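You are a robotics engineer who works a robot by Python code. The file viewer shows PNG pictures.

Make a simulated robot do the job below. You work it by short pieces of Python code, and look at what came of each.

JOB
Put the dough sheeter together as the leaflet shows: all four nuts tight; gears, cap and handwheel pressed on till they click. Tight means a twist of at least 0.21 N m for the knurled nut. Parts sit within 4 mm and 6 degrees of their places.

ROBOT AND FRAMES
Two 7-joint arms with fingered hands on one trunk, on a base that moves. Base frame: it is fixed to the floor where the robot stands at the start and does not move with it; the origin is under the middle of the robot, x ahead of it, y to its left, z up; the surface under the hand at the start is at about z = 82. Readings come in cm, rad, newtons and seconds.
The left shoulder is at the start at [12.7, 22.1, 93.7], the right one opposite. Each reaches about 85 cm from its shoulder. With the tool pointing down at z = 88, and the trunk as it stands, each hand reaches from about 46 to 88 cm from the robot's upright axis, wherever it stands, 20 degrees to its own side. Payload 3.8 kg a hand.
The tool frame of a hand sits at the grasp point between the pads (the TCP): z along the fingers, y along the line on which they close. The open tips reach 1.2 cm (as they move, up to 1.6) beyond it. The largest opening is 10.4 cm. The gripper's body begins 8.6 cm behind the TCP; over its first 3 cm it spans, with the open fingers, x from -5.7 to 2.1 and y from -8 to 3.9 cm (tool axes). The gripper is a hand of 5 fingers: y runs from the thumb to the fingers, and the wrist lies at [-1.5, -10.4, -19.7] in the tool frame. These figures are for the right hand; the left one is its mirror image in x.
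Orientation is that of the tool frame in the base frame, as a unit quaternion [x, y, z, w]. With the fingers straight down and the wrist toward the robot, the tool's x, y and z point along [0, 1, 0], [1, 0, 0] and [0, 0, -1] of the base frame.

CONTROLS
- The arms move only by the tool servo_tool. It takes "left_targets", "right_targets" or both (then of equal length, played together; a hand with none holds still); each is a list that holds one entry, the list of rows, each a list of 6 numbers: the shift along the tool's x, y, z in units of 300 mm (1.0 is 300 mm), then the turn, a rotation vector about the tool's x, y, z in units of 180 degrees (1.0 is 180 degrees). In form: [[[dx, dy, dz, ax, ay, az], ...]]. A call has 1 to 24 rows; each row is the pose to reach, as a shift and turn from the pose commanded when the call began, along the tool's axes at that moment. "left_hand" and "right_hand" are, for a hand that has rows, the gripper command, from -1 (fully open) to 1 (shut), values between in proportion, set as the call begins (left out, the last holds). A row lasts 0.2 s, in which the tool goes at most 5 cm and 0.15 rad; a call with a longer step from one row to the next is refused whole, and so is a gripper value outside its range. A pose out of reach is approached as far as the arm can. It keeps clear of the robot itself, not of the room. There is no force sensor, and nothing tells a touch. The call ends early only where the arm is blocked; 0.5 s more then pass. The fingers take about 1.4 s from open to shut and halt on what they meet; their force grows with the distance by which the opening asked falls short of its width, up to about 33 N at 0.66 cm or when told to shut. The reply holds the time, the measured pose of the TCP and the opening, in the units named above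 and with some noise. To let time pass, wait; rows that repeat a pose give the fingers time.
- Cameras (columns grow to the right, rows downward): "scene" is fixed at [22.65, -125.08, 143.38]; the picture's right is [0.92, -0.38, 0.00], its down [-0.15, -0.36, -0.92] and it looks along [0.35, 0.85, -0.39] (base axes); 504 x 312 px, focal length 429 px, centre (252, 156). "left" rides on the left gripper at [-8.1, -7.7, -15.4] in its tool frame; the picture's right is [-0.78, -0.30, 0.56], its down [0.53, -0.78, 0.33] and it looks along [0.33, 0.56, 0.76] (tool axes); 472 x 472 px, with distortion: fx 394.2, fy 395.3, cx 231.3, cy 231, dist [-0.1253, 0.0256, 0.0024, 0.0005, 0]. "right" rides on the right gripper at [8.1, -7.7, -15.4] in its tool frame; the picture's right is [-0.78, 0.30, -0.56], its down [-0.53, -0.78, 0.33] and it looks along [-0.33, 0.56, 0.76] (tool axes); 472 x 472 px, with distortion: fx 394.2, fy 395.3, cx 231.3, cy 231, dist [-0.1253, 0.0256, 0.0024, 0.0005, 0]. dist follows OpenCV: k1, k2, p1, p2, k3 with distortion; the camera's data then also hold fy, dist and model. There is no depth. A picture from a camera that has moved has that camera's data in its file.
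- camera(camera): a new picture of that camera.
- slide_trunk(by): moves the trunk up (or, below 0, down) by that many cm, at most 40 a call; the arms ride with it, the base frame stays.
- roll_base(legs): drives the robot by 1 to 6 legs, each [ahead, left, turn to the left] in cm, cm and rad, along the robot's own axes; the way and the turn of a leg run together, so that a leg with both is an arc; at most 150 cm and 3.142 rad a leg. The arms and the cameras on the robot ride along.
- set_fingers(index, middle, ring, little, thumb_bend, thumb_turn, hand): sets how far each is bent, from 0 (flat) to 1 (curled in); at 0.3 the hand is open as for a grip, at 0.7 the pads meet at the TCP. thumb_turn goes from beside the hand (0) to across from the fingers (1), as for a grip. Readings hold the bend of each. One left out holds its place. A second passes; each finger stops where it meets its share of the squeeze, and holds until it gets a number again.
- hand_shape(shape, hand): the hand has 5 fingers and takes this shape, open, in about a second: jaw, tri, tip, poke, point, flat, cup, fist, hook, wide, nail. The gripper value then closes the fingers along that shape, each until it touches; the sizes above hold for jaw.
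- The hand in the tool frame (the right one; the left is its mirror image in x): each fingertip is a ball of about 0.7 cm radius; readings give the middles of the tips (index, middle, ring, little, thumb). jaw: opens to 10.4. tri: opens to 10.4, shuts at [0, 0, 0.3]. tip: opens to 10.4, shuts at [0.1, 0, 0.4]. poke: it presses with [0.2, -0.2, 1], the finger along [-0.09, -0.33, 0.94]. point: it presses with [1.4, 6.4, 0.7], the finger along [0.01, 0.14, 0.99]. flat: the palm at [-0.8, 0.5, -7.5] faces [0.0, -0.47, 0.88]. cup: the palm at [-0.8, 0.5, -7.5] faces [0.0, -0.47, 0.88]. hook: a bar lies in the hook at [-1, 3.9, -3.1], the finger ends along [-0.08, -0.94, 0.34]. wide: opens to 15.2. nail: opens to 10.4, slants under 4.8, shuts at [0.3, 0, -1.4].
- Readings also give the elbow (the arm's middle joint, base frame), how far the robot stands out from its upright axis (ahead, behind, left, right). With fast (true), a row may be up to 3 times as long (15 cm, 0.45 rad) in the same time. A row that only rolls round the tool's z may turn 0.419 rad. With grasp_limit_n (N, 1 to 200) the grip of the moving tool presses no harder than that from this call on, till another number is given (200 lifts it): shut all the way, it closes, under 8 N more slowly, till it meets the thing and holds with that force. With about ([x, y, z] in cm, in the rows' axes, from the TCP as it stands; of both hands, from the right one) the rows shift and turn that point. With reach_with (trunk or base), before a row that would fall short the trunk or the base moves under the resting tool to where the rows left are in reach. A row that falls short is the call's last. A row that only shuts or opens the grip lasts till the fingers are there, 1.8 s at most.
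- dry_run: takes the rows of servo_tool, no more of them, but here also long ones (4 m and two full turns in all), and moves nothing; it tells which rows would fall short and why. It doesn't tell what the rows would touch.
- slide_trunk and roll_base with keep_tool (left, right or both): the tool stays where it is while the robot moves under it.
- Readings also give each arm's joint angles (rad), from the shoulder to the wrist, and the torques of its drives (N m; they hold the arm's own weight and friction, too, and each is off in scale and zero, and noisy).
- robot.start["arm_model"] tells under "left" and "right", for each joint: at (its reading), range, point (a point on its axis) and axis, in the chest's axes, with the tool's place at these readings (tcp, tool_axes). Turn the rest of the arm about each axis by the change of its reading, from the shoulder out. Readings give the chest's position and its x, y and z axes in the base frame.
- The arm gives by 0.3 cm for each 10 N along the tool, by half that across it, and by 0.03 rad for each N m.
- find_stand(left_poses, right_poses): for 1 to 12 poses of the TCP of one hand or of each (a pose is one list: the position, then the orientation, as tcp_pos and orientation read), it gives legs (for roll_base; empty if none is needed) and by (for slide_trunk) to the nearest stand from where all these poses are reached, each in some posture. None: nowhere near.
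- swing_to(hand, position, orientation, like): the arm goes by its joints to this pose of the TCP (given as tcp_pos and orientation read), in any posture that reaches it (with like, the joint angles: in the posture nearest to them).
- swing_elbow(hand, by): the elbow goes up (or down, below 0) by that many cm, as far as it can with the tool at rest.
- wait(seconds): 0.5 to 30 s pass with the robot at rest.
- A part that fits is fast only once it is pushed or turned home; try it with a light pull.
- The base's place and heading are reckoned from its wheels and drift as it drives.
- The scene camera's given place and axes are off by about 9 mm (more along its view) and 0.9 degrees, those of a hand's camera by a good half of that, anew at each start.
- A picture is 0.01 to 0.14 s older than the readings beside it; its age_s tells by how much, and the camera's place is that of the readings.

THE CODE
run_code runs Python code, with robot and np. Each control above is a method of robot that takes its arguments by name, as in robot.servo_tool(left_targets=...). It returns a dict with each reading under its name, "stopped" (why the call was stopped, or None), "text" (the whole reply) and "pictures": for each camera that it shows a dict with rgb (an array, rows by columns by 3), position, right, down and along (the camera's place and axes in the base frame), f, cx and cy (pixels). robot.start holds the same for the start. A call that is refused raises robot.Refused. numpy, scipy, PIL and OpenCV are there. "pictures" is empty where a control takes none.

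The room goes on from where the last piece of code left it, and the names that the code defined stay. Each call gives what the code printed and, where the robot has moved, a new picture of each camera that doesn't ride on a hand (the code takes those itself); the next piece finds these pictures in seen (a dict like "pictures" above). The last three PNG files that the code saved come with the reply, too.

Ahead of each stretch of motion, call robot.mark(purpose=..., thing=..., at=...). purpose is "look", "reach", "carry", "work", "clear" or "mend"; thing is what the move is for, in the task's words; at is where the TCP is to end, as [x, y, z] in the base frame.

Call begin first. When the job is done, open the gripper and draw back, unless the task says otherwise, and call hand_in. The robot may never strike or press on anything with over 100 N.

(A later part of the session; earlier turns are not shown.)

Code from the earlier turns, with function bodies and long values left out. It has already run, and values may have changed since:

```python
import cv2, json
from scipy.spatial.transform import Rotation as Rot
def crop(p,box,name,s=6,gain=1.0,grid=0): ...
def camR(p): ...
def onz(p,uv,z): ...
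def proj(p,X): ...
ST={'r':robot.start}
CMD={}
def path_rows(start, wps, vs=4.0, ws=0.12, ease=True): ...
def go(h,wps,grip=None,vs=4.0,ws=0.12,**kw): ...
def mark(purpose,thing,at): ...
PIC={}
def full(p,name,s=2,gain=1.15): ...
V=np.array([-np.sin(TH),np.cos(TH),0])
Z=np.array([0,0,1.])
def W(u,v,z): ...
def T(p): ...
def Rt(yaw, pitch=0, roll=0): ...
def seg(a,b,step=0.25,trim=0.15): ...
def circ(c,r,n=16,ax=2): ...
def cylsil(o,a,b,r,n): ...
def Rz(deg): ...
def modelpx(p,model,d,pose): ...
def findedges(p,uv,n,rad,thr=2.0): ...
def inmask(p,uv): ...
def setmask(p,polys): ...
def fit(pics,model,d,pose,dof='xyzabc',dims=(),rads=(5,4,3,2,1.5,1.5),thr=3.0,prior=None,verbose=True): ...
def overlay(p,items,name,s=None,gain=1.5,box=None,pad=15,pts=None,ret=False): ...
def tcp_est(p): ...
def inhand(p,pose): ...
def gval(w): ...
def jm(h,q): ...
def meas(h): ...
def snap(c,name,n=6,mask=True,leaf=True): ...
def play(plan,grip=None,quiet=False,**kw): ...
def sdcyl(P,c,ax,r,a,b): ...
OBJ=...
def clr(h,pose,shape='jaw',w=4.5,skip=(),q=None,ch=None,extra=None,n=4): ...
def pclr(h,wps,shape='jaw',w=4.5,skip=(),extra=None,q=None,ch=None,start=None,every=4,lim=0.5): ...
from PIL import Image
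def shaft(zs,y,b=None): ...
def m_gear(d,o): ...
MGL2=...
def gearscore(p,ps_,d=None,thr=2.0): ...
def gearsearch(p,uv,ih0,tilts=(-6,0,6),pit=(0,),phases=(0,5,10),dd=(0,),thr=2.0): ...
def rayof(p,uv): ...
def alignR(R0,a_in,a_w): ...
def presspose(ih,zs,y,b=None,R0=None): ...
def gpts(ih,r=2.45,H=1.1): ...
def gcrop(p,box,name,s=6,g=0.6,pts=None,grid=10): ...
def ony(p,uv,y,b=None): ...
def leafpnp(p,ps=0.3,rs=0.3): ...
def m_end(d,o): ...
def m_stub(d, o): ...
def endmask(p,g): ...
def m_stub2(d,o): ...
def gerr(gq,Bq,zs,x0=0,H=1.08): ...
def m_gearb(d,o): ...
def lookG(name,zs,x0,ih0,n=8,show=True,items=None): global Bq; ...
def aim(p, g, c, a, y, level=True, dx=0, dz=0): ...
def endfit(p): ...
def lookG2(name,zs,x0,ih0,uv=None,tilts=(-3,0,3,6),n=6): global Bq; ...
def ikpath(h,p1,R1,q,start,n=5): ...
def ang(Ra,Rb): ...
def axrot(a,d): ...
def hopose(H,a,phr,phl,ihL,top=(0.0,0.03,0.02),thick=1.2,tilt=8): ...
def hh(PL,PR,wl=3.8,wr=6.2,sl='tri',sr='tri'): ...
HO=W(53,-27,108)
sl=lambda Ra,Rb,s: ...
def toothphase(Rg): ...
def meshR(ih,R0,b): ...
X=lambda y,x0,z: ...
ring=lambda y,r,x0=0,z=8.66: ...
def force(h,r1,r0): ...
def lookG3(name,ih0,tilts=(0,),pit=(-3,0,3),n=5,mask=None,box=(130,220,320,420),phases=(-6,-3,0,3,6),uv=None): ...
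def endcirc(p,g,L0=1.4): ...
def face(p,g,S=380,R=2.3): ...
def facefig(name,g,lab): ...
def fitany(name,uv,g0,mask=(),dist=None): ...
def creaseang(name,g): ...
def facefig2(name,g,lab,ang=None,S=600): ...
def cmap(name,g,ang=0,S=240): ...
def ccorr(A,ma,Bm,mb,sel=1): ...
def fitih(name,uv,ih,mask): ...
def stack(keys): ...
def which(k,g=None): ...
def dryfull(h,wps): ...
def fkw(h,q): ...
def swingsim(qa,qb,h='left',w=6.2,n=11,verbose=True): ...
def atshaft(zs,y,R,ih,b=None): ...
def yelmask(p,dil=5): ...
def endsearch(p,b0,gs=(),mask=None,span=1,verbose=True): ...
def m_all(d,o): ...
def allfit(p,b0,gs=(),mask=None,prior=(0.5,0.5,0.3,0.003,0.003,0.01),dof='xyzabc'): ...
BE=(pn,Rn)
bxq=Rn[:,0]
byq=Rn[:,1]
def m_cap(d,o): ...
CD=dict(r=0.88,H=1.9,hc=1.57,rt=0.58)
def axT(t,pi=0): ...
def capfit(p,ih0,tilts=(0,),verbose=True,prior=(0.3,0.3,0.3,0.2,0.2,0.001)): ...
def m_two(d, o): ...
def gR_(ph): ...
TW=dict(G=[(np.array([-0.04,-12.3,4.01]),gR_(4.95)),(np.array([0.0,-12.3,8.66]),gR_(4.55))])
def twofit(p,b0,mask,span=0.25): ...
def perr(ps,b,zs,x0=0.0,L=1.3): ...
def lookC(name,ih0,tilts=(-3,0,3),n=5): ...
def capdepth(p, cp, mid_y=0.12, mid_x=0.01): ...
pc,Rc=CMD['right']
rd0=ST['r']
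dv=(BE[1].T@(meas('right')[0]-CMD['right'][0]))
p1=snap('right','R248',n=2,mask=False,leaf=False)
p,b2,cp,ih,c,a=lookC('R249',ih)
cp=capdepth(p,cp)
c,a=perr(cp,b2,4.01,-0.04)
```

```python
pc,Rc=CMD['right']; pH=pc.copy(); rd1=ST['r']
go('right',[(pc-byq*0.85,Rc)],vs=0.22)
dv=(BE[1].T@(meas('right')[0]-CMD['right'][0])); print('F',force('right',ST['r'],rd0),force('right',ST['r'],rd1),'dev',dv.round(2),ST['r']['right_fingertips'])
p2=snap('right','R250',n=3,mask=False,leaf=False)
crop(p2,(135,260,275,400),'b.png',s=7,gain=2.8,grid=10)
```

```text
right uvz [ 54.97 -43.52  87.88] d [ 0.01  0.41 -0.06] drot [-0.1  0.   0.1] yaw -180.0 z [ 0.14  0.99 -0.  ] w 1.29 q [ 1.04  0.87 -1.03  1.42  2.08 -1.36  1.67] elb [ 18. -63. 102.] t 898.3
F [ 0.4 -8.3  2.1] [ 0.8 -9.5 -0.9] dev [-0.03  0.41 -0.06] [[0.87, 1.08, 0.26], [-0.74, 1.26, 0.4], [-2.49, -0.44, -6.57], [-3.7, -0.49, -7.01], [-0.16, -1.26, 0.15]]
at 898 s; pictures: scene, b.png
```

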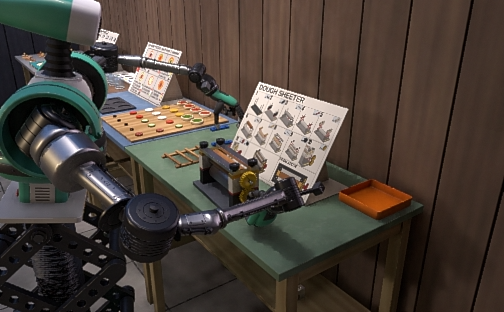

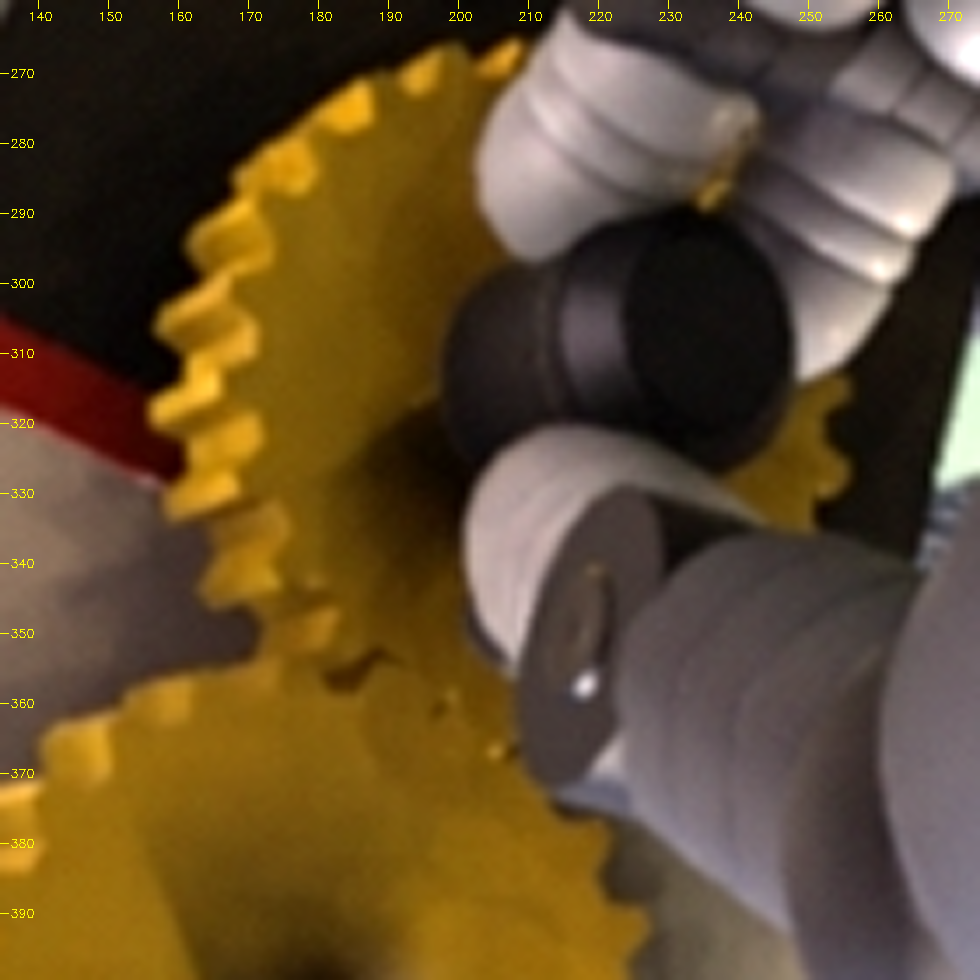

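```python
pm=pH-byq*0.2
go('right',[(pm,Rc)],vs=0.35)
mark('clear','cap',pm-byq*4)
play({'right':[(pm,Rc)]*3+path_rows((pm,Rc),[(pm-byq*1.8+Z*0.2,Rc),(pm-byq*4+Z*1.5,Rc)],1.0,0.1)},{'right':gval(2.8)},grasp_limit_n=200)
p=snap('right','R251',n=5,mask=False,leaf=False); full(p,'b.png',gain=1.7)
b2=twofit(p,BE,[[(195,296),(200,255),(240,205),(472,100),(472,472),(262,440),(190,370)]])
overlay(p,[(m_two,TW,b2),(m_cap,CD,(shaft(4.01,-12.3,b2)-bxq*0.04,b2[1]@gR_(0)))],'a.png',gain=2.4,box=(85,235,265,440),s=5)
```

```text
right uvz [ 54.95 -43.4   87.86] d [-0.06 -0.13 -0.08] drot [-0.3 -0.1 -0.1] yaw -172.3 z [ 0.15  0.99 -0.01] w 1.3 q [ 1.03  0.87 -1.03  1.43  2.08 -1.35  1.68] elb [ 18. -63. 102.] t 898.9
right uvz [ 54.49 -47.19  89.47] d [-0.18  0.07  0.03] drot [-0.1 -0.1 -0.3] yaw -179.5 z [ 0.15  0.99 -0.  ] w 2.92 q [ 1.08  0.91 -1.02  1.36  2.12 -1.43  1.62] elb [ 18. -63. 103.] t 901.8
two score 73 d lower [ 0.07  0.06 -0.01] rot [ 0.85 -0.43 -0.55]
at 902 s; pictures: scene, b.png, a.png
```

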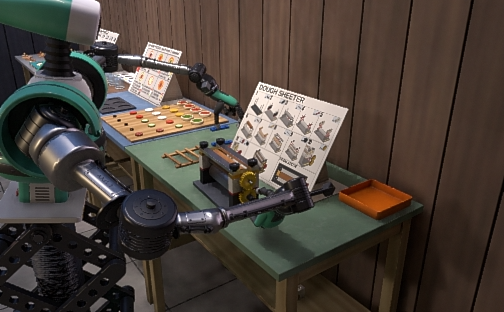

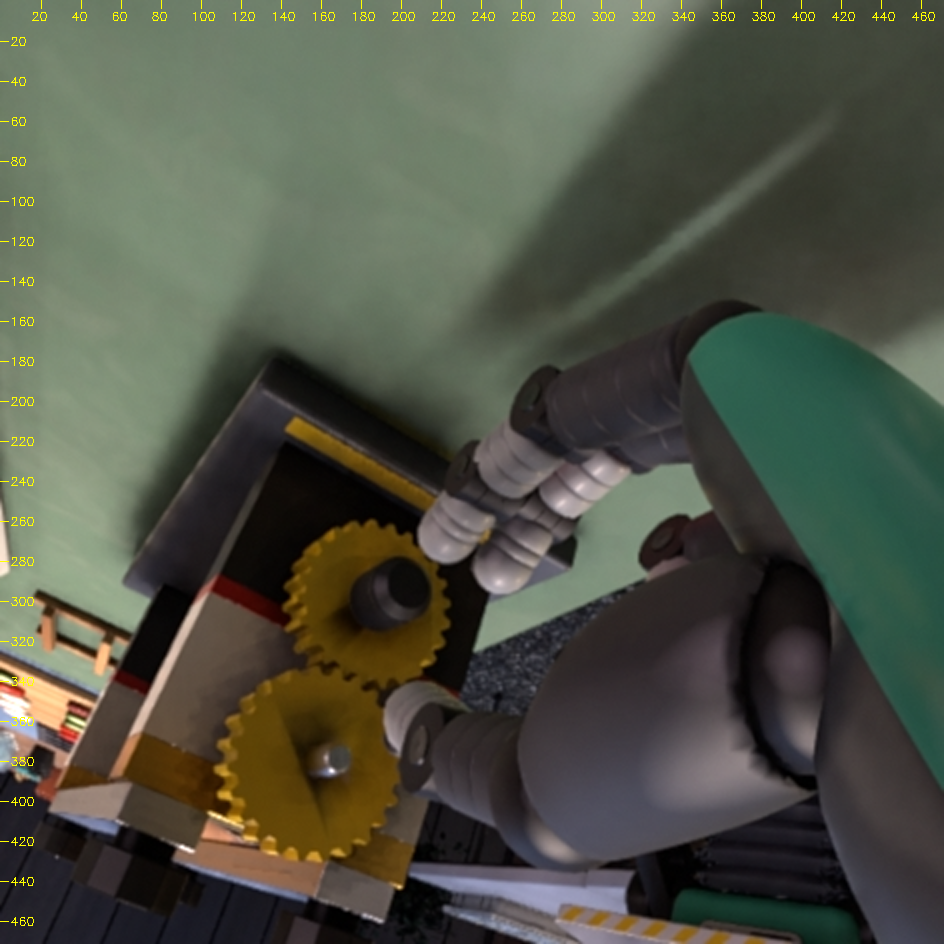

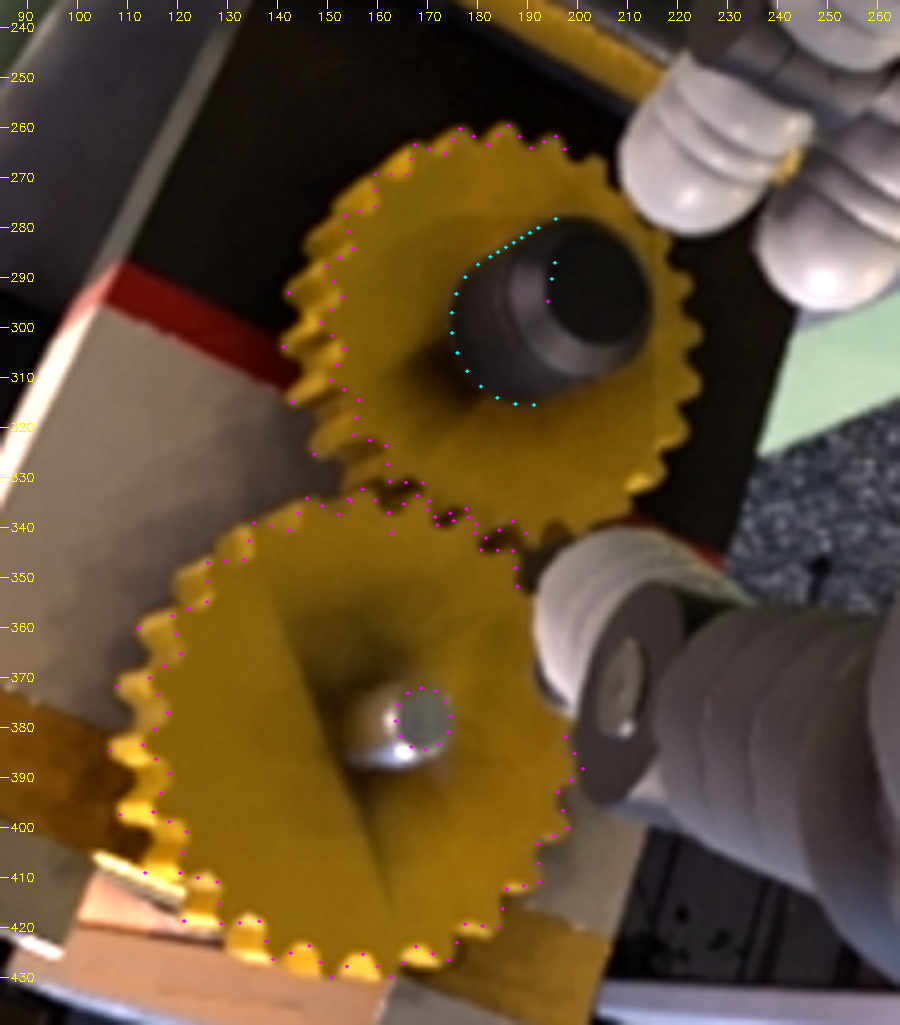

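```python
capW=(shaft(4.01,-12.3,BE)-bxq*0.04,BE[1]@gR_(0))
OBJ['cap2']=lambda P:sdcyl(P,capW[0],-byq,0.9,0,1.95)
OBJ['gA']=lambda P:sdcyl(P,shaft(4.01,-11.1,BE),-byq,2.42,0,1.2)
OBJ['gB']=lambda P:sdcyl(P,shaft(8.66,-11.1,BE),-byq,2.42,0,1.2)
wc=W(78.5,-0.3,83.0)
pl_=PIC['L240']; print(T(onz(pl_,(317,304),82.6)),T(onz(pl_,(301,297),84.4)))
wc=onz(pl_,(315,303),82.9)
vis=[]
for k,q in PIC.items():
    if q['cam']=='scene': continue
    try:
        cpos=np.array(q['position']); d=np.linalg.norm(cpos-wc); uv=np.array(proj(q,wc)).ravel()
        if (wc-cpos)@camR(q)[:,2]>0.75*d and 25<uv[0]<447 and 25<uv[1]<447:
            im=np.asarray(q['rgb'],np.float32)[int(uv[1])-8:int(uv[1])+8,int(uv[0])-8:int(uv[0])+8].mean((0,1))
            if im[0]>2*im[1]: vis.append((round(d,1),k,uv.round(0),round(np.degrees(np.arcsin((cpos-wc)[2]/d)))))
    except Exception as e: pass
vis.sort(key=lambda x:x[0]); print([(v[0],v[1],v[3]) for v in vis])
tiles=[]
sel=vis[:8]+sorted(vis,key=lambda v:v[0]*0.5+v[3])[:8]
for d,k,uv,el in sel:
    h_=int(4.2*394/d); x0=int(np.clip(uv[0]-h_,0,472-2*h_)); y0=int(np.clip(uv[1]-h_,0,472-2*h_)); a_=cv2.resize(np.clip(np.asarray(PIC[k]['rgb'],np.float32)[y0:y0+2*h_,x0:x0+2*h_]*1.6,0,255).astype(np.uint8),(280,280),interpolation=cv2.INTER_CUBIC); cv2.putText(a_,k,(2,12),0,0.45,(255,255,0),1); tiles.append(a_)
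while len(tiles)%4: tiles.append(np.zeros_like(tiles[0]))
Image.fromarray(np.vstack([np.hstack(tiles[i:i+4]) for i in range(0,len(tiles),4)])).save('b.png')
crop(pl_,(262,248,372,358),'a.png',s=9,gain=1.8,grid=10)
```

```text
[78.45578346 -0.37034501 82.6       ] [78.80216925 -0.25714597 84.4       ]
[(np.float64(26.7), 'L16', 40), (np.float64(26.9), 'L204', 65), (np.float64(26.9), 'L240', 65), (np.float64(27.9), 'L17', 43), (np.float64(29.9), 'L15', 47), (np.float64(34.0), 'L42', 48), (np.float64(34.3), 'L43', 41), (np.float64(40.2), 'L27', 24), (np.float64(40.5), 'L25', 26), (np.float64(41.7), 'R55', 38), (np.float64(41.8), 'R54', 38), (np.float64(43.1), 'L6', 25), (np.float64(44.6), 'L24', 33), (np.float64(44.7), 'L5', 29), (np.float64(48.7), 'L41', 56), (np.float64(48.9), 'L134', 39), (np.float64(49.5), 'L133', 40), (np.float64(49.6), 'L13', 53), (np.float64(49.9), 'L12', 52), (np.float64(55.6), 'L3', 46), (np.float64(60.5), 'L14', 58), (np.float64(62.6), 'L0', 49), (np.float64(72.0), 'L2', 61), (np.float64(75.2), 'L1', 57)]
at 902 s; pictures: b.png, a.png
```

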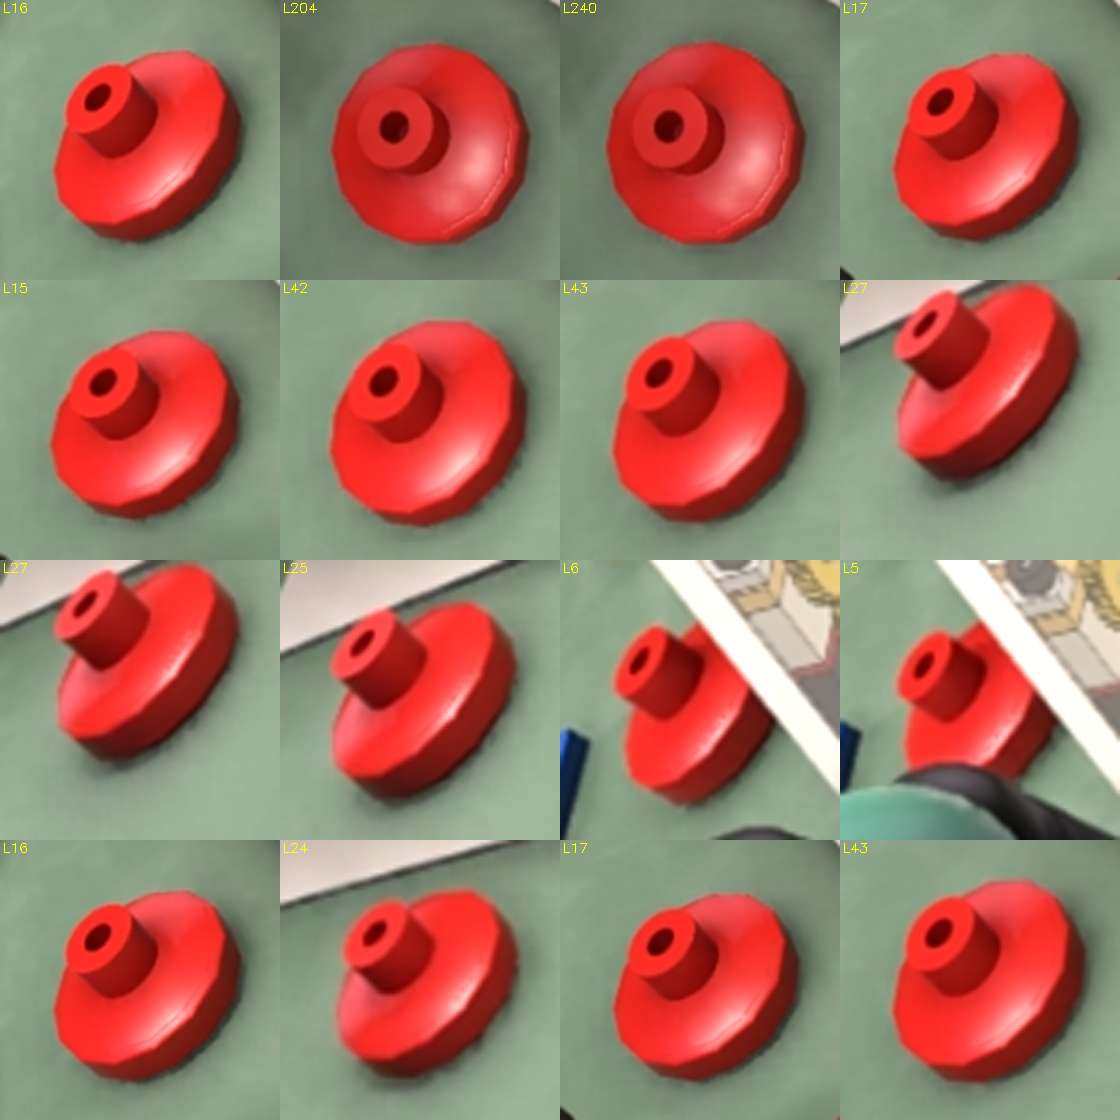

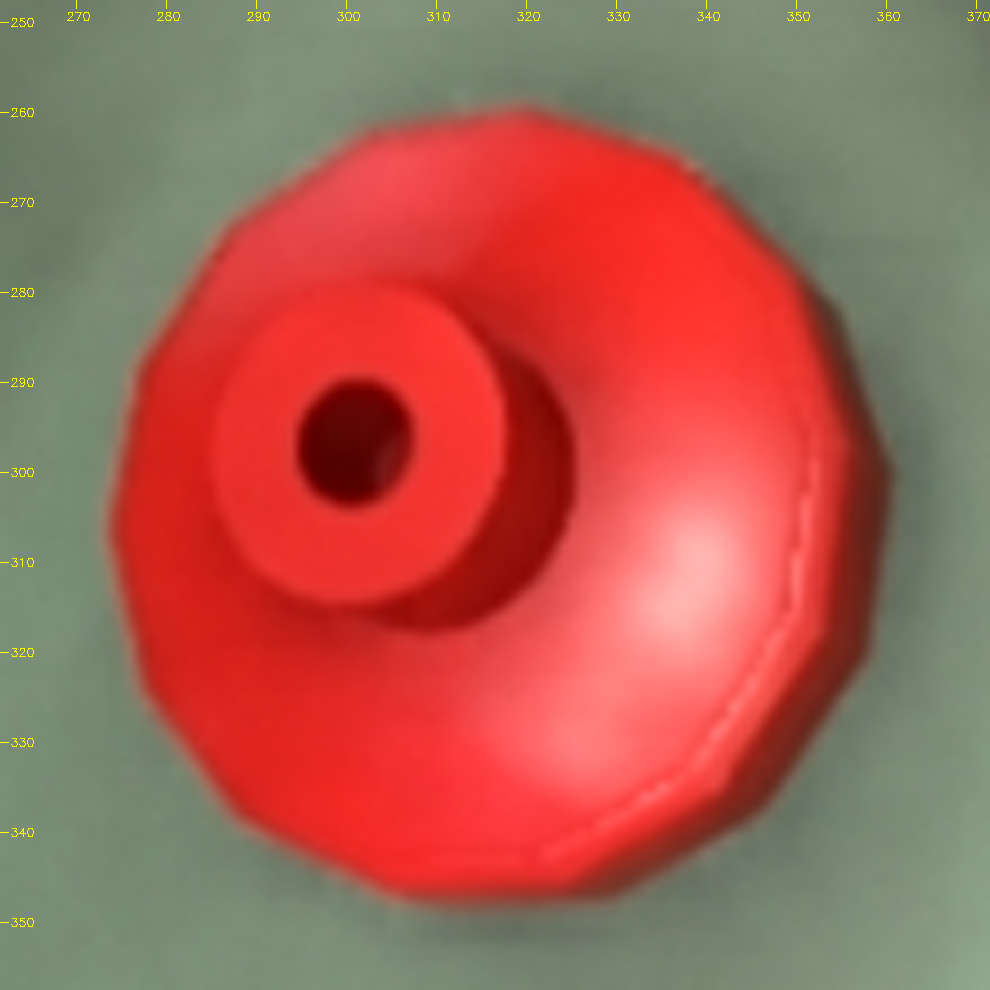

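```python
def m_wheel(d,o):
    N=14; Rr_,h1,h2,H,rh,rb=[d[k] for k in ('R','h1','h2','H','rh','rb')]; h0=d.get('h0',0.0); E=[];vis=[]
    def add(e,v): E.append(e); vis.append(np.ones(len(e),bool)&v)
    ang=np.arange(N+1)*2*np.pi/N; Pv=np.c_[np.cos(ang),np.sin(ang)]*Rr_
    for i in range(N):
        m=(Pv[i]+Pv[i+1])/2; nrm=m/np.linalg.norm(m); front=(o[:2]-m)@nrm>0
        e=seg((*Pv[i],h0),(*Pv[i+1],h0),3,0.2); add(e,(front or o[2]<h0))
        e=seg((*Pv[i],h1),(*Pv[i+1],h1),3,0.2); add(e,(front or o[2]>h1))
    oh=o[:2]/np.linalg.norm(o[:2]); up=o[2]>h1
    e=circ((0,0,H),rh,24); add(e,(o[2]>H)|((e[:,:2]@oh)>0))
    add(circ((0,0,H),rb,14),o[2]>H)
    e=circ((0,0,h2),rh,24); add(e,up&((e[:,:2]@oh)>0.2*rh))
    add(cylsil(o,(0,0,h2+0.1),(0,0,H-0.05),rh,5),True)
    E=np.vstack(E); vis=np.concatenate(vis); P=E[:,:3]
    # occlusion by the disc (seen from the flat side) or by the hub (seen from above)
    if o[2]<h0:
        for hz in (h0,h1):
            s=(hz-o[2])/np.maximum(P[:,2]-o[2],1e-6); Q=o[:2]+(P[:,:2]-o[:2])*s[:,None]; vis&=~((P[:,2]>h1+0.05)&(np.linalg.norm(Q,axis=1)<Rr_+0.05))
    else:
        for hz in np.linspace(h2,H,4):
            s=(hz-o[2])/np.minimum(P[:,2]-o[2],-1e-6); Q=o[:2]+(P[:,:2]-o[:2])*s[:,None]; vis&=~((P[:,2]<h1+0.05)&(np.linalg.norm(Q,axis=1)<rh+0.1))
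    return E,vis
WD=dict(R=2.95,h1=1.2,h2=1.6,H=3.2,rh=1.08,rb=0.42)
setmask(pl_,[])
p0=onz(pl_,(315,303),83.2); p0[2]=82.07
v0=onz(pl_,(319,259.3),83.27)-p0; ph0=np.degrees(np.arctan2(v0[1],v0[0])); print(np.linalg.norm(v0[:2]))
wf={}
for k in ['L240','L204','L16','L17','L15','L42','L27','L25']:
    q=PIC[k]; setmask(q,[])
    ps_,d_=fit([q],m_wheel,WD,(p0,Rz(ph0)),'xyc',(),rads=(5,4,3),thr=1.5,verbose=False)
    ps_,d_=fit([q],m_wheel,WD,ps_,'xyc',('R','h1','h2','H','rh','rb'),rads=(3,2,1.5,1.2),thr=1.5,verbose=False); wf[k]=(ps_,d_); print(k,T(ps_[0]).round(2),round(np.degrees(np.arctan2(ps_[1][1,0],ps_[1][0,0])),1),{a_:round(float(v_),2) for a_,v_ in d_.items()})
tiles=[]
for k in wf:
    q=PIC[k]; uv=np.array(proj(q,wf[k][0][0]+Z*1.2)).ravel(); x0=int(np.clip(uv[0]-52,0,368)); y0=int(np.clip(uv[1]-52,0,368)); overlay(q,[(m_wheel,wf[k][1],wf[k][0]),(m_wheel,wf[k][1],wf[k][0])],'t.png',s=3,gain=1.5,box=(x0,y0,x0+104,y0+104)); tiles.append(np.array(Image.open('t.png')))
Image.fromarray(np.vstack([np.hstack(tiles[:4]),np.hstack(tiles[4:8])])).save('b.png')
```

```text
2.9438373777420948
L240 [78.56 -0.33 82.07] -48.6 {'R': 2.92, 'h1': 1.02, 'h2': 1.54, 'H': 2.83, 'rh': 1.11, 'rb': 0.44}
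L204 [78.43 -0.43 82.07] -47.7 {'R': 2.91, 'h1': 1.03, 'h2': 1.54, 'H': 2.82, 'rh': 1.1, 'rb': 0.44}
L16 [78.37 -0.38 82.07] -48.4 {'R': 2.88, 'h1': 1.29, 'h2': 1.77, 'H': 3.06, 'rh': 1.08, 'rb': 0.43}
L17 [78.35 -0.37 82.07] -48.3 {'R': 2.87, 'h1': 1.28, 'h2': 1.77, 'H': 3.05, 'rh': 1.08, 'rb': 0.43}
L15 [78.63 -0.33 82.07] -48.4 {'R': 2.92, 'h1': 1.02, 'h2': 1.51, 'H': 2.81, 'rh': 1.1, 'rb': 0.43}
L42 [78.61 -0.42 82.07] -48.7 {'R': 2.91, 'h1': 1.02, 'h2': 1.52, 'H': 2.82, 'rh': 1.1, 'rb': 0.43}
L27 [78.48 -0.26 82.07] -47.9 {'R': 2.87, 'h1': 1.12, 'h2': 1.63, 'H': 3.21, 'rh': 1.07, 'rb': 0.5}
L25 [78.68 -0.48 82.07] -33.6 {'R': 2.91, 'h1': 1.14, 'h2': 1.6, 'H': 3.24, 'rh': 1.07, 'rb': 0.57}
at 902 s; pictures: t.png, b.png
```

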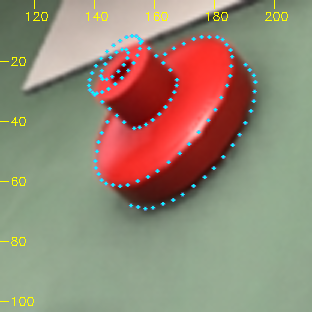

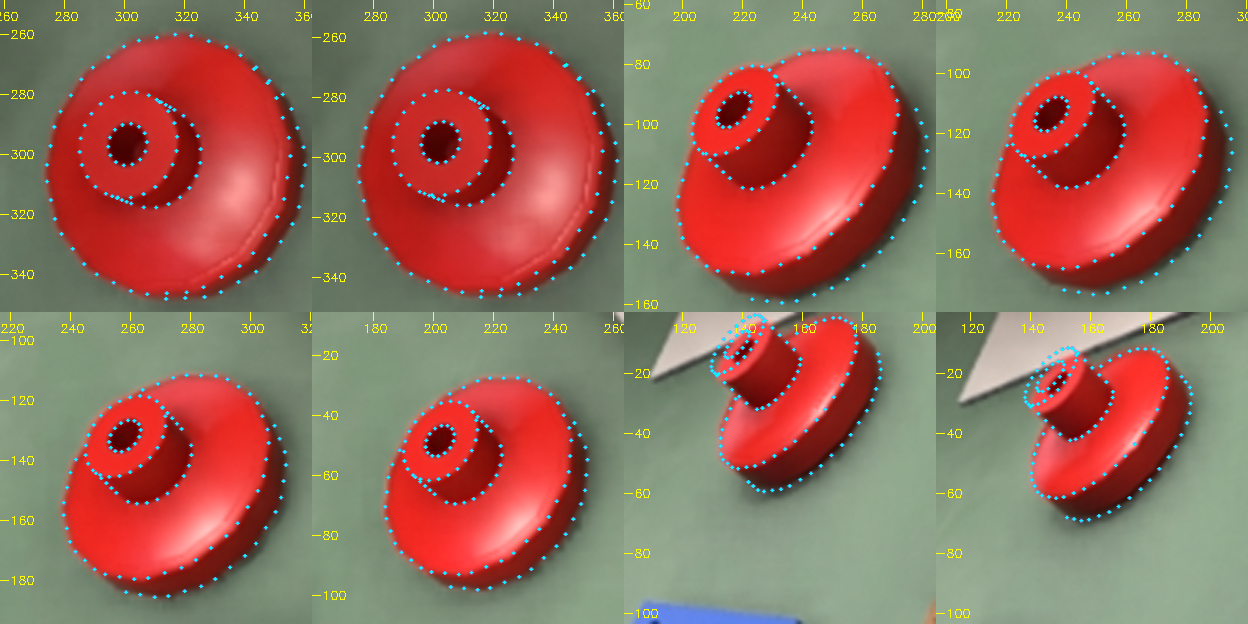

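```python
WD=dict(R=2.91,h1=1.02,h2=1.53,H=2.82,rh=1.1,rb=0.435)
wp,_=fit([pl_],m_wheel,WD,wf['L240'][0],'xyc',(),rads=(2,1.5,1.2),thr=1.5); wp3,_=fit([pl_],m_wheel,WD,wp,'xyzc',(),rads=(1.5,1.2),thr=1.5)
t,R=tcp_est(pl_); print(T(t),T(CMD['left'][0]))
OBJ.pop('wheel',None)
ql=np.array(ST['r']['left_joint angles'])
for yaw in (-35,-25,-15,-5):
    Rw=Rt(yaw); Pw=wp[0]+Z*2.3-Rw@np.array([0,0.08,0.35]); c_,q,e=clr('left',(Pw,Rw),'tri',3.8,(),ql,None,None,4); print(yaw,c_,e,jm('left',q))
Rw=Rt(-20); Pw=wp[0]+Z*2.3-Rw@np.array([0,0.08,0.35])+(CMD['left'][0]-t)
dryfull('left',[(Pw+Z*3,Rw),(Pw,Rw)])
pclr('left',[(Pw+Z*3,Rw),(Pw,Rw)],shape='tri',w=3.8,every=1)
```

```text
uvz [78.56 -0.33 82.07] yaw -61.33 zaxis [0. 0. 1.] {} n 117 med 0.14 sd [0.005 0.005 0.014]
uvz [78.52 -0.34 82.16] yaw -61.37 zaxis [0. 0. 1.] {} n 117 med 0.08 sd [0.015 0.008 0.034 0.012]
[77.04674796  1.0163018  92.16592885] [77.  1. 92.]
-35 [(1.5, 'table', 'tip'), (2.7, 'leaflet', 'palm'), (5.8, 'blue1', 'tip'), (10.1, 'wedge', 'finger')] 4.8780101634046574e-05 0.12353510265326806
-25 [(1.5, 'table', 'tip'), (3.1, 'leaflet', 'palm'), (5.6, 'blue1', 'curled'), (10.5, 'wedge', 'palm')] 6.556600257107159e-06 0.14302395364122966
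-15 [(1.5, 'table', 'tip'), (3.4, 'leaflet', 'palm'), (5.4, 'blue1', 'curled'), (10.9, 'wedge', 'palm')] 4.1534588745955754e-05 0.14518713178504128
-5 [(1.5, 'table', 'tip'), (3.5, 'leaflet', 'palm'), (5.3, 'blue1', 'curled'), (9.5, 'wedge', 'cam')] 6.0662243480794e-05 0.136231002747512
2 every row is in reach
left 
[77.5  0.6 90.5] [(3.3, 'leaflet', 'palm'), (7.3, 'table', 'tip'), (8.8, 'blue1', 'tip')] e 0.000 jm 0.27
[78.   0.1 89. ] [(2.9, 'leaflet', 'palm'), (5.8, 'table', 'tip'), (7.9, 'blue1', 'tip')] e 0.000 jm 0.24
[78.4 -0.3 87.6] [(2.7, 'leaflet', 'palm'), (4.4, 'table', 'tip'), (7.1, 'blue1', 'tip')] e 0.000 jm 0.20
[78.4 -0.3 86.1] [(2.9, 'leaflet', 'palm'), (2.9, 'table', 'tip'), (6.4, 'blue1', 'tip')] e 0.000 jm 0.17
[78.4 -0.3 84.6] [(1.4, 'table', 'tip'), (3.3, 'leaflet', 'palm'), (5.4, 'blue1', 'curled')] e 0.000 jm 0.13
q [-1.02  1.93  0.8   1.72  1.19 -0.62  0.76]
at 902 s; pictures: scene
```

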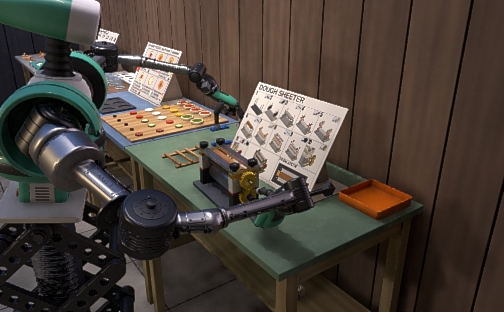

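```python
Rw=Rt(-22); Pw=wp[0]+Z*2.35-Rw@np.array([0,0.08,0.35])+(CMD['left'][0]-t)*np.array([1,1,0.5])
mark('reach','handwheel',Pw)
go('left',[(Pw+Z*4+V*0.2,Rw),(Pw+Z*1.8,Rw)],grip=gval(3.8),vs=1.2)
p=snap('left','L252',n=4,mask=False,leaf=False); setmask(p,MGL2)
wp,_=fit([p],m_wheel,WD,wp,'xyzc',(),rads=(4,3,2,1.5,1.2),thr=1.5,prior=(1,1,0.3,1,1,0.1))
t,R=tcp_est(p); print(R.T@(wp[0]+Z*2.3-t),ST['r']['left_fingertips'])
overlay(p,[(m_wheel,WD,wp)],'a.png',gain=1.6,box=(170,230,340,400),s=5)
```

```text
left uvz [78.39 -0.2  86.62] d [-0.05  0.12  0.13] drot [ 0.2  0.3 -0.4] yaw -22.4 z [-0.  0. -1.] w 3.74 q [-0.92  1.93  0.74  1.73  1.29 -0.63  0.65] elb [ 46.  25. 118.] t 903.5
uvz [78.52 -0.4  82.1 ] yaw -61.31 zaxis [0. 0. 1.] {} n 114 med 0.11 sd [0.012 0.009 0.027 0.011]
[-0.10731204  0.06508232  2.17878052] [[-0.89, 2.66, 0.46], [0.88, 2.6, 0.37], [2.56, -0.76, -5.59], [3.55, -0.75, -6.22], [-0.01, -2.63, 0.37]]
at 903 s; pictures: scene, a.png
```

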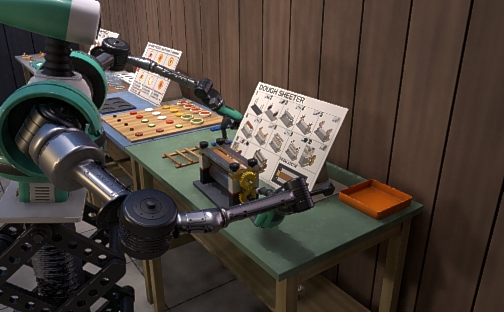

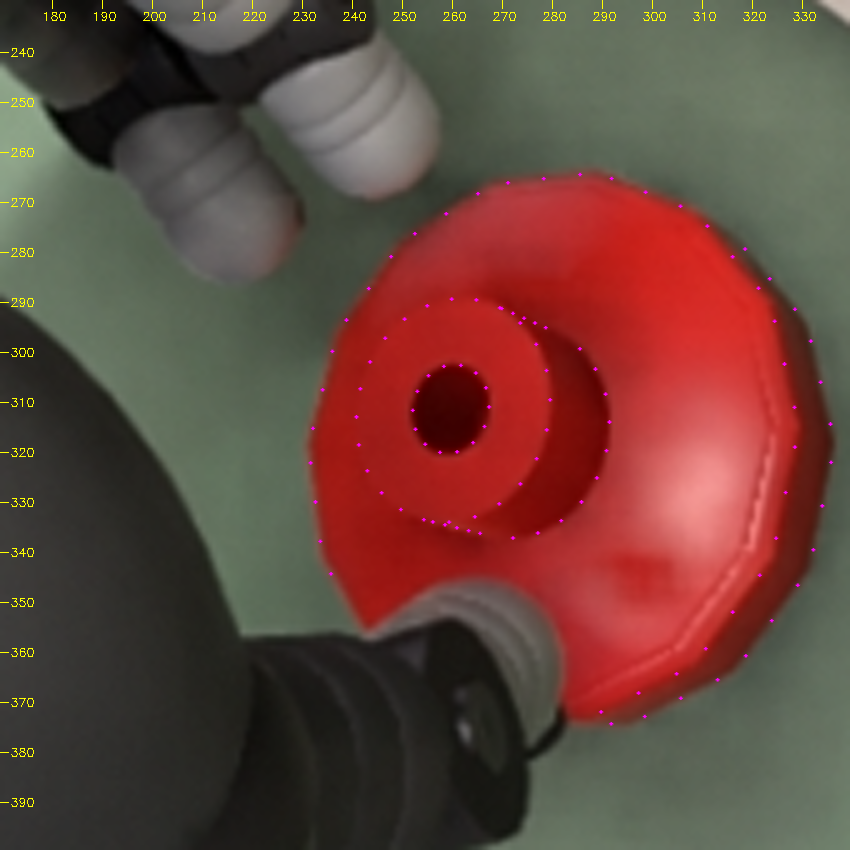

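```python
pc,Rc=CMD['left']; Pk=pc+R@np.array([-0.1,-0.02,1.86])
go('left',[(Pk,Rc)],vs=0.6)
play({'left':[(Pk,Rc)]*5},{'left':gval(1.3)},grasp_limit_n=16)
print(ST['r']['left_fingertips'])
mark('carry','handwheel',HO+V*2.5)
go('left',[(Pk+Z*3+V*0.3,Rc)],vs=0.8)
print(ST['r']['left_fingertips'])
p=snap('left','L253',n=4,mask=False,leaf=False); crop(p,(170,230,340,400),'a.png',s=5,gain=1.6,grid=10)
```

```text
left uvz [78.39 -0.4  84.64] d [ 0.02 -0.    0.01] drot [-0.1  0.1  0.1] yaw -21.9 z [-0. -0. -1.] w 3.76 q [-0.85  1.99  0.59  1.72  1.28 -0.54  0.74] elb [ 46.  24. 119.] t 904.6
left uvz [78.53 -0.45 84.88] d [ 0.16 -0.06  0.25] drot [ 0.1 -0.2  0.1] yaw -21.9 z [ 0.  0. -1.] w 1.56 q [-0.84  1.99  0.59  1.73  1.27 -0.55  0.74] elb [ 46.  24. 119.] t 906.5
[[-0.76, 1.2, 0.33], [0.89, 1.36, 0.26], [2.47, -0.44, -6.35], [3.71, -0.67, -6.9], [-0.12, -1.45, 0.27]]
left uvz [7.822e+01 2.000e-02 8.765e+01] d [-0.16  0.12  0.02] drot [0.1 0.1 0.1] yaw -21.9 z [-0.  0. -1.] w 1.57 q [-0.76  1.95  0.59  1.75  1.34 -0.62  0.66] elb [ 45.  25. 119.] t 907.8
[[-0.9, 1.12, 0.38], [0.89, 1.36, 0.26], [2.52, -0.44, -6.49], [3.64, -0.5, -7.04], [0.06, -1.55, 0.18]]
at 908 s; pictures: scene, a.png
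```

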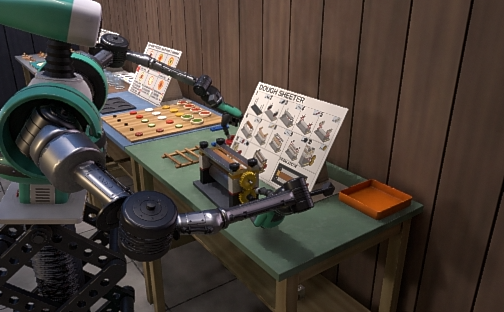

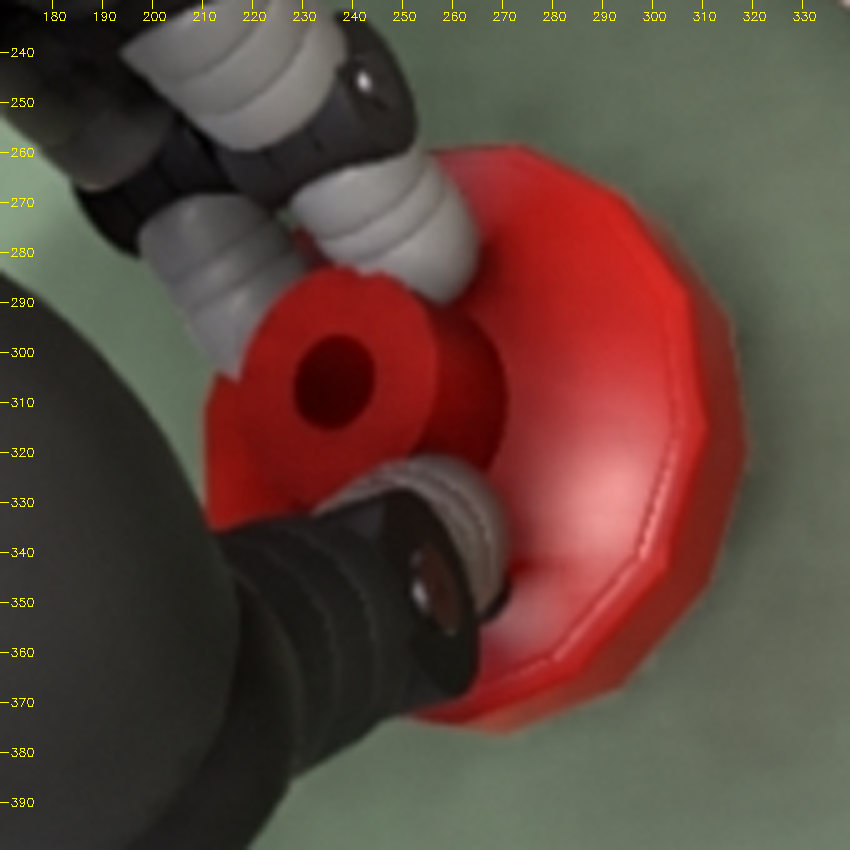

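```python
MWL=[[(150,200),(255,200),(256,258),(267,276),(262,292),(240,284),(222,290),(217,308),(150,308)],[(150,334),(228,331),(245,320),(262,319),(273,335),(272,352),(262,372),(250,376),(230,400),(150,400)]]
def wheelfit(p,ih0,mask,tilts=(0,),phs=(0,),dd=(0,),verbose=True,prior=(0.3,0.3,0.3,0.15,0.15,0.3),rads=(4,3,2,1.5,1.2),uv=None):
    setmask(p,mask); t,R=tcp_est(p); res=[]; cpos=np.array(p['position'])
    for a_ in tilts:
      for b_ in tilts:
        for ph in phs:
          for k in dd:
            P=t+R@ih0[0]; dist=np.linalg.norm(P-cpos); ray=(P-cpos)/dist if uv is None else rayof(p,uv); P=cpos+ray*(dist+k)
            Ri=Rot.from_euler('xy',[a_,b_],degrees=True).as_matrix()@ih0[1]@Rz(ph)
            ps_,_=fit([p],m_wheel,WD,(P,R@Ri),'xyzabc',(),rads=rads,thr=1.2,prior=prior,verbose=False)
            uv_,n,vis=modelpx(p,m_wheel,WD,ps_); off,ok,g_=findedges(p,uv_,n,1.5,1.2); ok&=vis&~inmask(p,uv_); sc=(np.exp(-off[ok]**2/0.15)*np.clip(g_[ok]/5,0,1)).sum(); res.append((sc,ps_,(vis&~inmask(p,uv_)).sum()))
    res.sort(key=lambda x:-x[0])
    if verbose:
        for sc,ps_,n_ in res[:2]: ih=inhand(p,ps_); print(round(sc,1),'of',n_,'face',ih[0].round(2),'axis',ih[1][:,2].round(3),'x',ih[1][:,0].round(2),'hub end',(ih[0]+ih[1][:,2]*WD['H']).round(2))
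    return res[0][1],inhand(p,res[0][1])
t,R=tcp_est(p)
wp2,ihW=wheelfit(p,(np.array([0,0.05,2.63]),R.T@wp[1]),MWL)
overlay(p,[(m_wheel,WD,wp2)],'a.png',gain=1.6,box=(170,230,340,400),s=5)
def wpts(ih):
    t=np.linspace(0,2*np.pi,14,endpoint=False); P=np.vstack([np.c_[r*np.cos(t),r*np.sin(t),0*t+z] for r,z in ((2.91,0),(2.91,1.02),(1.1,2.82))]); return ih[0]+P@ih[1].T
# hand-over: flat face at HO-V*0.6, hub toward the left hand
def hoW(ihW,phl=-75,phr=5,top=(0,0,0.0),tilt=5):
    aR=np.array([np.sin(np.radians(tilt)),0,np.cos(np.radians(tilt))])
    Rr=axrot(V,phr)@alignR(Rt(-6,0,80),aR,V); Rl=axrot(V,phl)@alignR(Rt(0,0,-80),ihW[1][:,2],V); F=HO-V*1.5
    return (F-Rl@ihW[0],Rl),(F-Rr@np.array(top),Rr)
PLw,PRw=hoW(ihW)
pc,Rc=CMD['left']
wl=[(W(76,1.2,93),Rc),(W(70,0,103),sl(Rc,PLw[1],0.2)),(W(60,-12,108),sl(Rc,PLw[1],0.7)),(PLw[0]+V*4,PLw[1]),PLw]
Rr0=CMD['right'][1]
wr=[(W(54,-49,94),sl(Rr0,PRw[1],0.2)),(W(53.5,-47,104),sl(Rr0,PRw[1],0.75)),(W(53,-40,108),PRw[1]),(PRw[0]-V*4.5,PRw[1])]
dryfull('left',wl); dryfull('right',wr)
pclr('left',wl,shape='tri',w=1.6,extra=wpts(ihW),every=5,lim=2); pclr('right',wr,shape='tri',w=7.2,every=4,lim=2)
print(hh(PLw,PRw,1.6,7.2),hh(PLw,PRw,1.6,4.8))
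```

```text
46.9 of 71 face [0.17 0.06 2.74] axis [-0.016  0.022 -1.   ] x [-0.69  0.73  0.03] hub end [ 0.12  0.12 -0.08]
9 every row is in reach
left 
8 every row is in reach
right 
[77.8  0.2 89. ] [(3.0, 'leaflet', 'palm'), (4.0, 'table', 'part'), (5.3, 'blue1', 'part')] e 0.000 jm 0.43
[74.   0.8 96.3] [(4.2, 'leaflet', 'part'), (11.3, 'table', 'part'), (11.5, 'blue1', 'part')] e 0.000 jm 0.55
[ 69.2  -1.  103.4] [(8.8, 'leaflet', 'part'), (13.6, 'wedge', 'part'), (17.7, 'table', 'part')] e 0.000 jm 0.36
[ 65.   -6.  105.5] [(12.6, 'leaflet', 'part'), (13.2, 'nLB', 'part'), (14.0, 'rods', 'part')] e 0.000 jm 0.22
[ 60.8 -11.  107.6] [(10.3, 'nLB', 'part'), (10.9, 'nLF', 'part'), (11.1, 'rods', 'part')] e 0.000 jm 0.15
[ 55.9 -17.6 108. ] [(7.8, 'nLF', 'part'), (7.9, 'rods', 'part'), (8.2, 'nLB', 'part')] e 0.000 jm 0.17
[ 52.8 -25.8 107.9] [(5.5, 'nLF', 'palm'), (6.3, 'rods', 'palm'), (6.7, 'barF', 'palm')] e 0.000 jm 0.29
q [-0.02  0.09 -0.03  2.22  2.12 -0.79 -1.17]
[ 54.5 -47.7  90.6] [(2.6, 'cap2', 'tip'), (2.7, 'table', 'finger'), (2.8, 'steel', 'tip')] e 0.000 jm 0.59
[ 54.  -48.8  94.9] [(4.1, 'wood', 'tip'), (4.2, 'cap2', 'tip'), (4.5, 'steel', 'tip')] e 0.000 jm 0.69
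[ 53.8 -48.1  98.5] [(3.7, 'wood', 'tip'), (5.0, 'gB', 'tip'), (5.8, 'nRB', 'tip')] e 0.000 jm 0.64
[ 53.6 -47.4 102.2] [(5.4, 'nRB', 'tip'), (5.8, 'gB', 'tip'), (6.2, 'barB', 'tip')] e 0.000 jm 0.57
[ 53.3 -44.2 105.6] [(6.1, 'nRB', 'tip'), (6.5, 'rods', 'tip'), (7.5, 'nRF', 'tip')] e 0.000 jm 0.51
[ 53.  -38.2 108. ] [(6.5, 'nRF', 'curled'), (6.6, 'nRB', 'curled'), (6.8, 'rods', 'curled')] e 0.000 jm 0.54
[ 53. -33. 108.] [(5.9, 'nRB', 'palm'), (6.0, 'nRF', 'palm'), (6.2, 'rods', 'palm')] e 0.000 jm 0.44
q [ 0.84  1.02 -0.7   2.07  2.16 -0.61  0.69]
(np.float64(2.28), 'tip', 'tip') (np.float64(1.37), 'tip', 'tip')
at 908 s; pictures: scene, a.png
```

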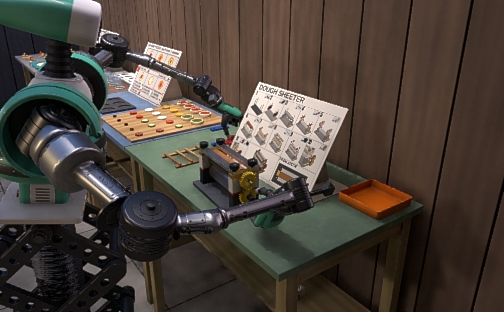

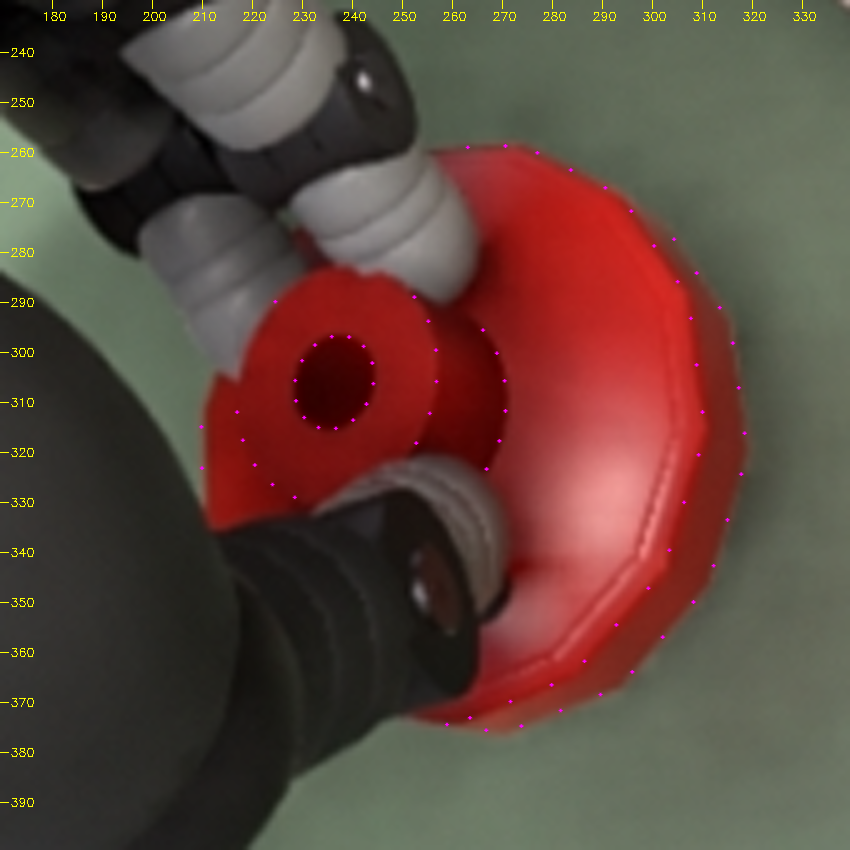

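```python
rl=path_rows(CMD['left'],wl,2.6,0.11); rr=path_rows(CMD['right'],wr,2.2,0.11); print(len(rl),len(rr))
n_=max(len(rl),len(rr)); rr=[CMD['right']]*(n_-len(rr))+rr
play({'left':rl,'right':rr},{'right':gval(7.4)})
pR=snap('right','R254',n=4,mask=False,leaf=False); full(pR,'b.png',gain=1.4)
p=snap('left','L254',n=4,mask=False,leaf=False); wp2,ihW=wheelfit(p,ihW,MWL,tilts=(-3,0,3))
overlay(p,[(m_wheel,WD,wp2)],'a.png',gain=1.6,box=(170,230,340,400),s=5); print(T(wp2[0]),T(wp2[1][:,2]))
```

```text
24 19
left uvz [ 52.93 -25.73 107.99] d [0.08 0.03 0.07] drot [ 0.1  0.  -0. ] yaw 4.3 z [-0.01 -1.    0.02] w 1.38 q [-0.01  0.21 -0.08  2.22  2.25 -0.71 -1.26] elb [26. 10. 85.] t 913.1
right uvz [ 53.11 -32.84 107.79] d [ 0.11  0.16 -0.21] drot [-0.   0.1  0.1] yaw 0.1 z [-0.01  1.   -0.09] w 7.19 q [ 0.83  1.01 -0.7   2.08  2.14 -0.61  0.7 ] elb [ 13. -64. 102.] t 913.1
55.5 of 80 face [ 0.18 -0.13  2.67] axis [-0.04   0.029 -0.999] x [-0.67  0.74  0.05] hub end [ 0.07 -0.05 -0.15]
55.4 of 80 face [ 0.18 -0.13  2.67] axis [-0.04   0.029 -0.999] x [-0.67  0.74  0.05] hub end [ 0.07 -0.05 -0.14]
[ 53.12733595 -28.39390475 107.99330085] [-0.01832446  0.99971032  0.01560407]
at 913 s; pictures: scene, b.png, a.png
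```

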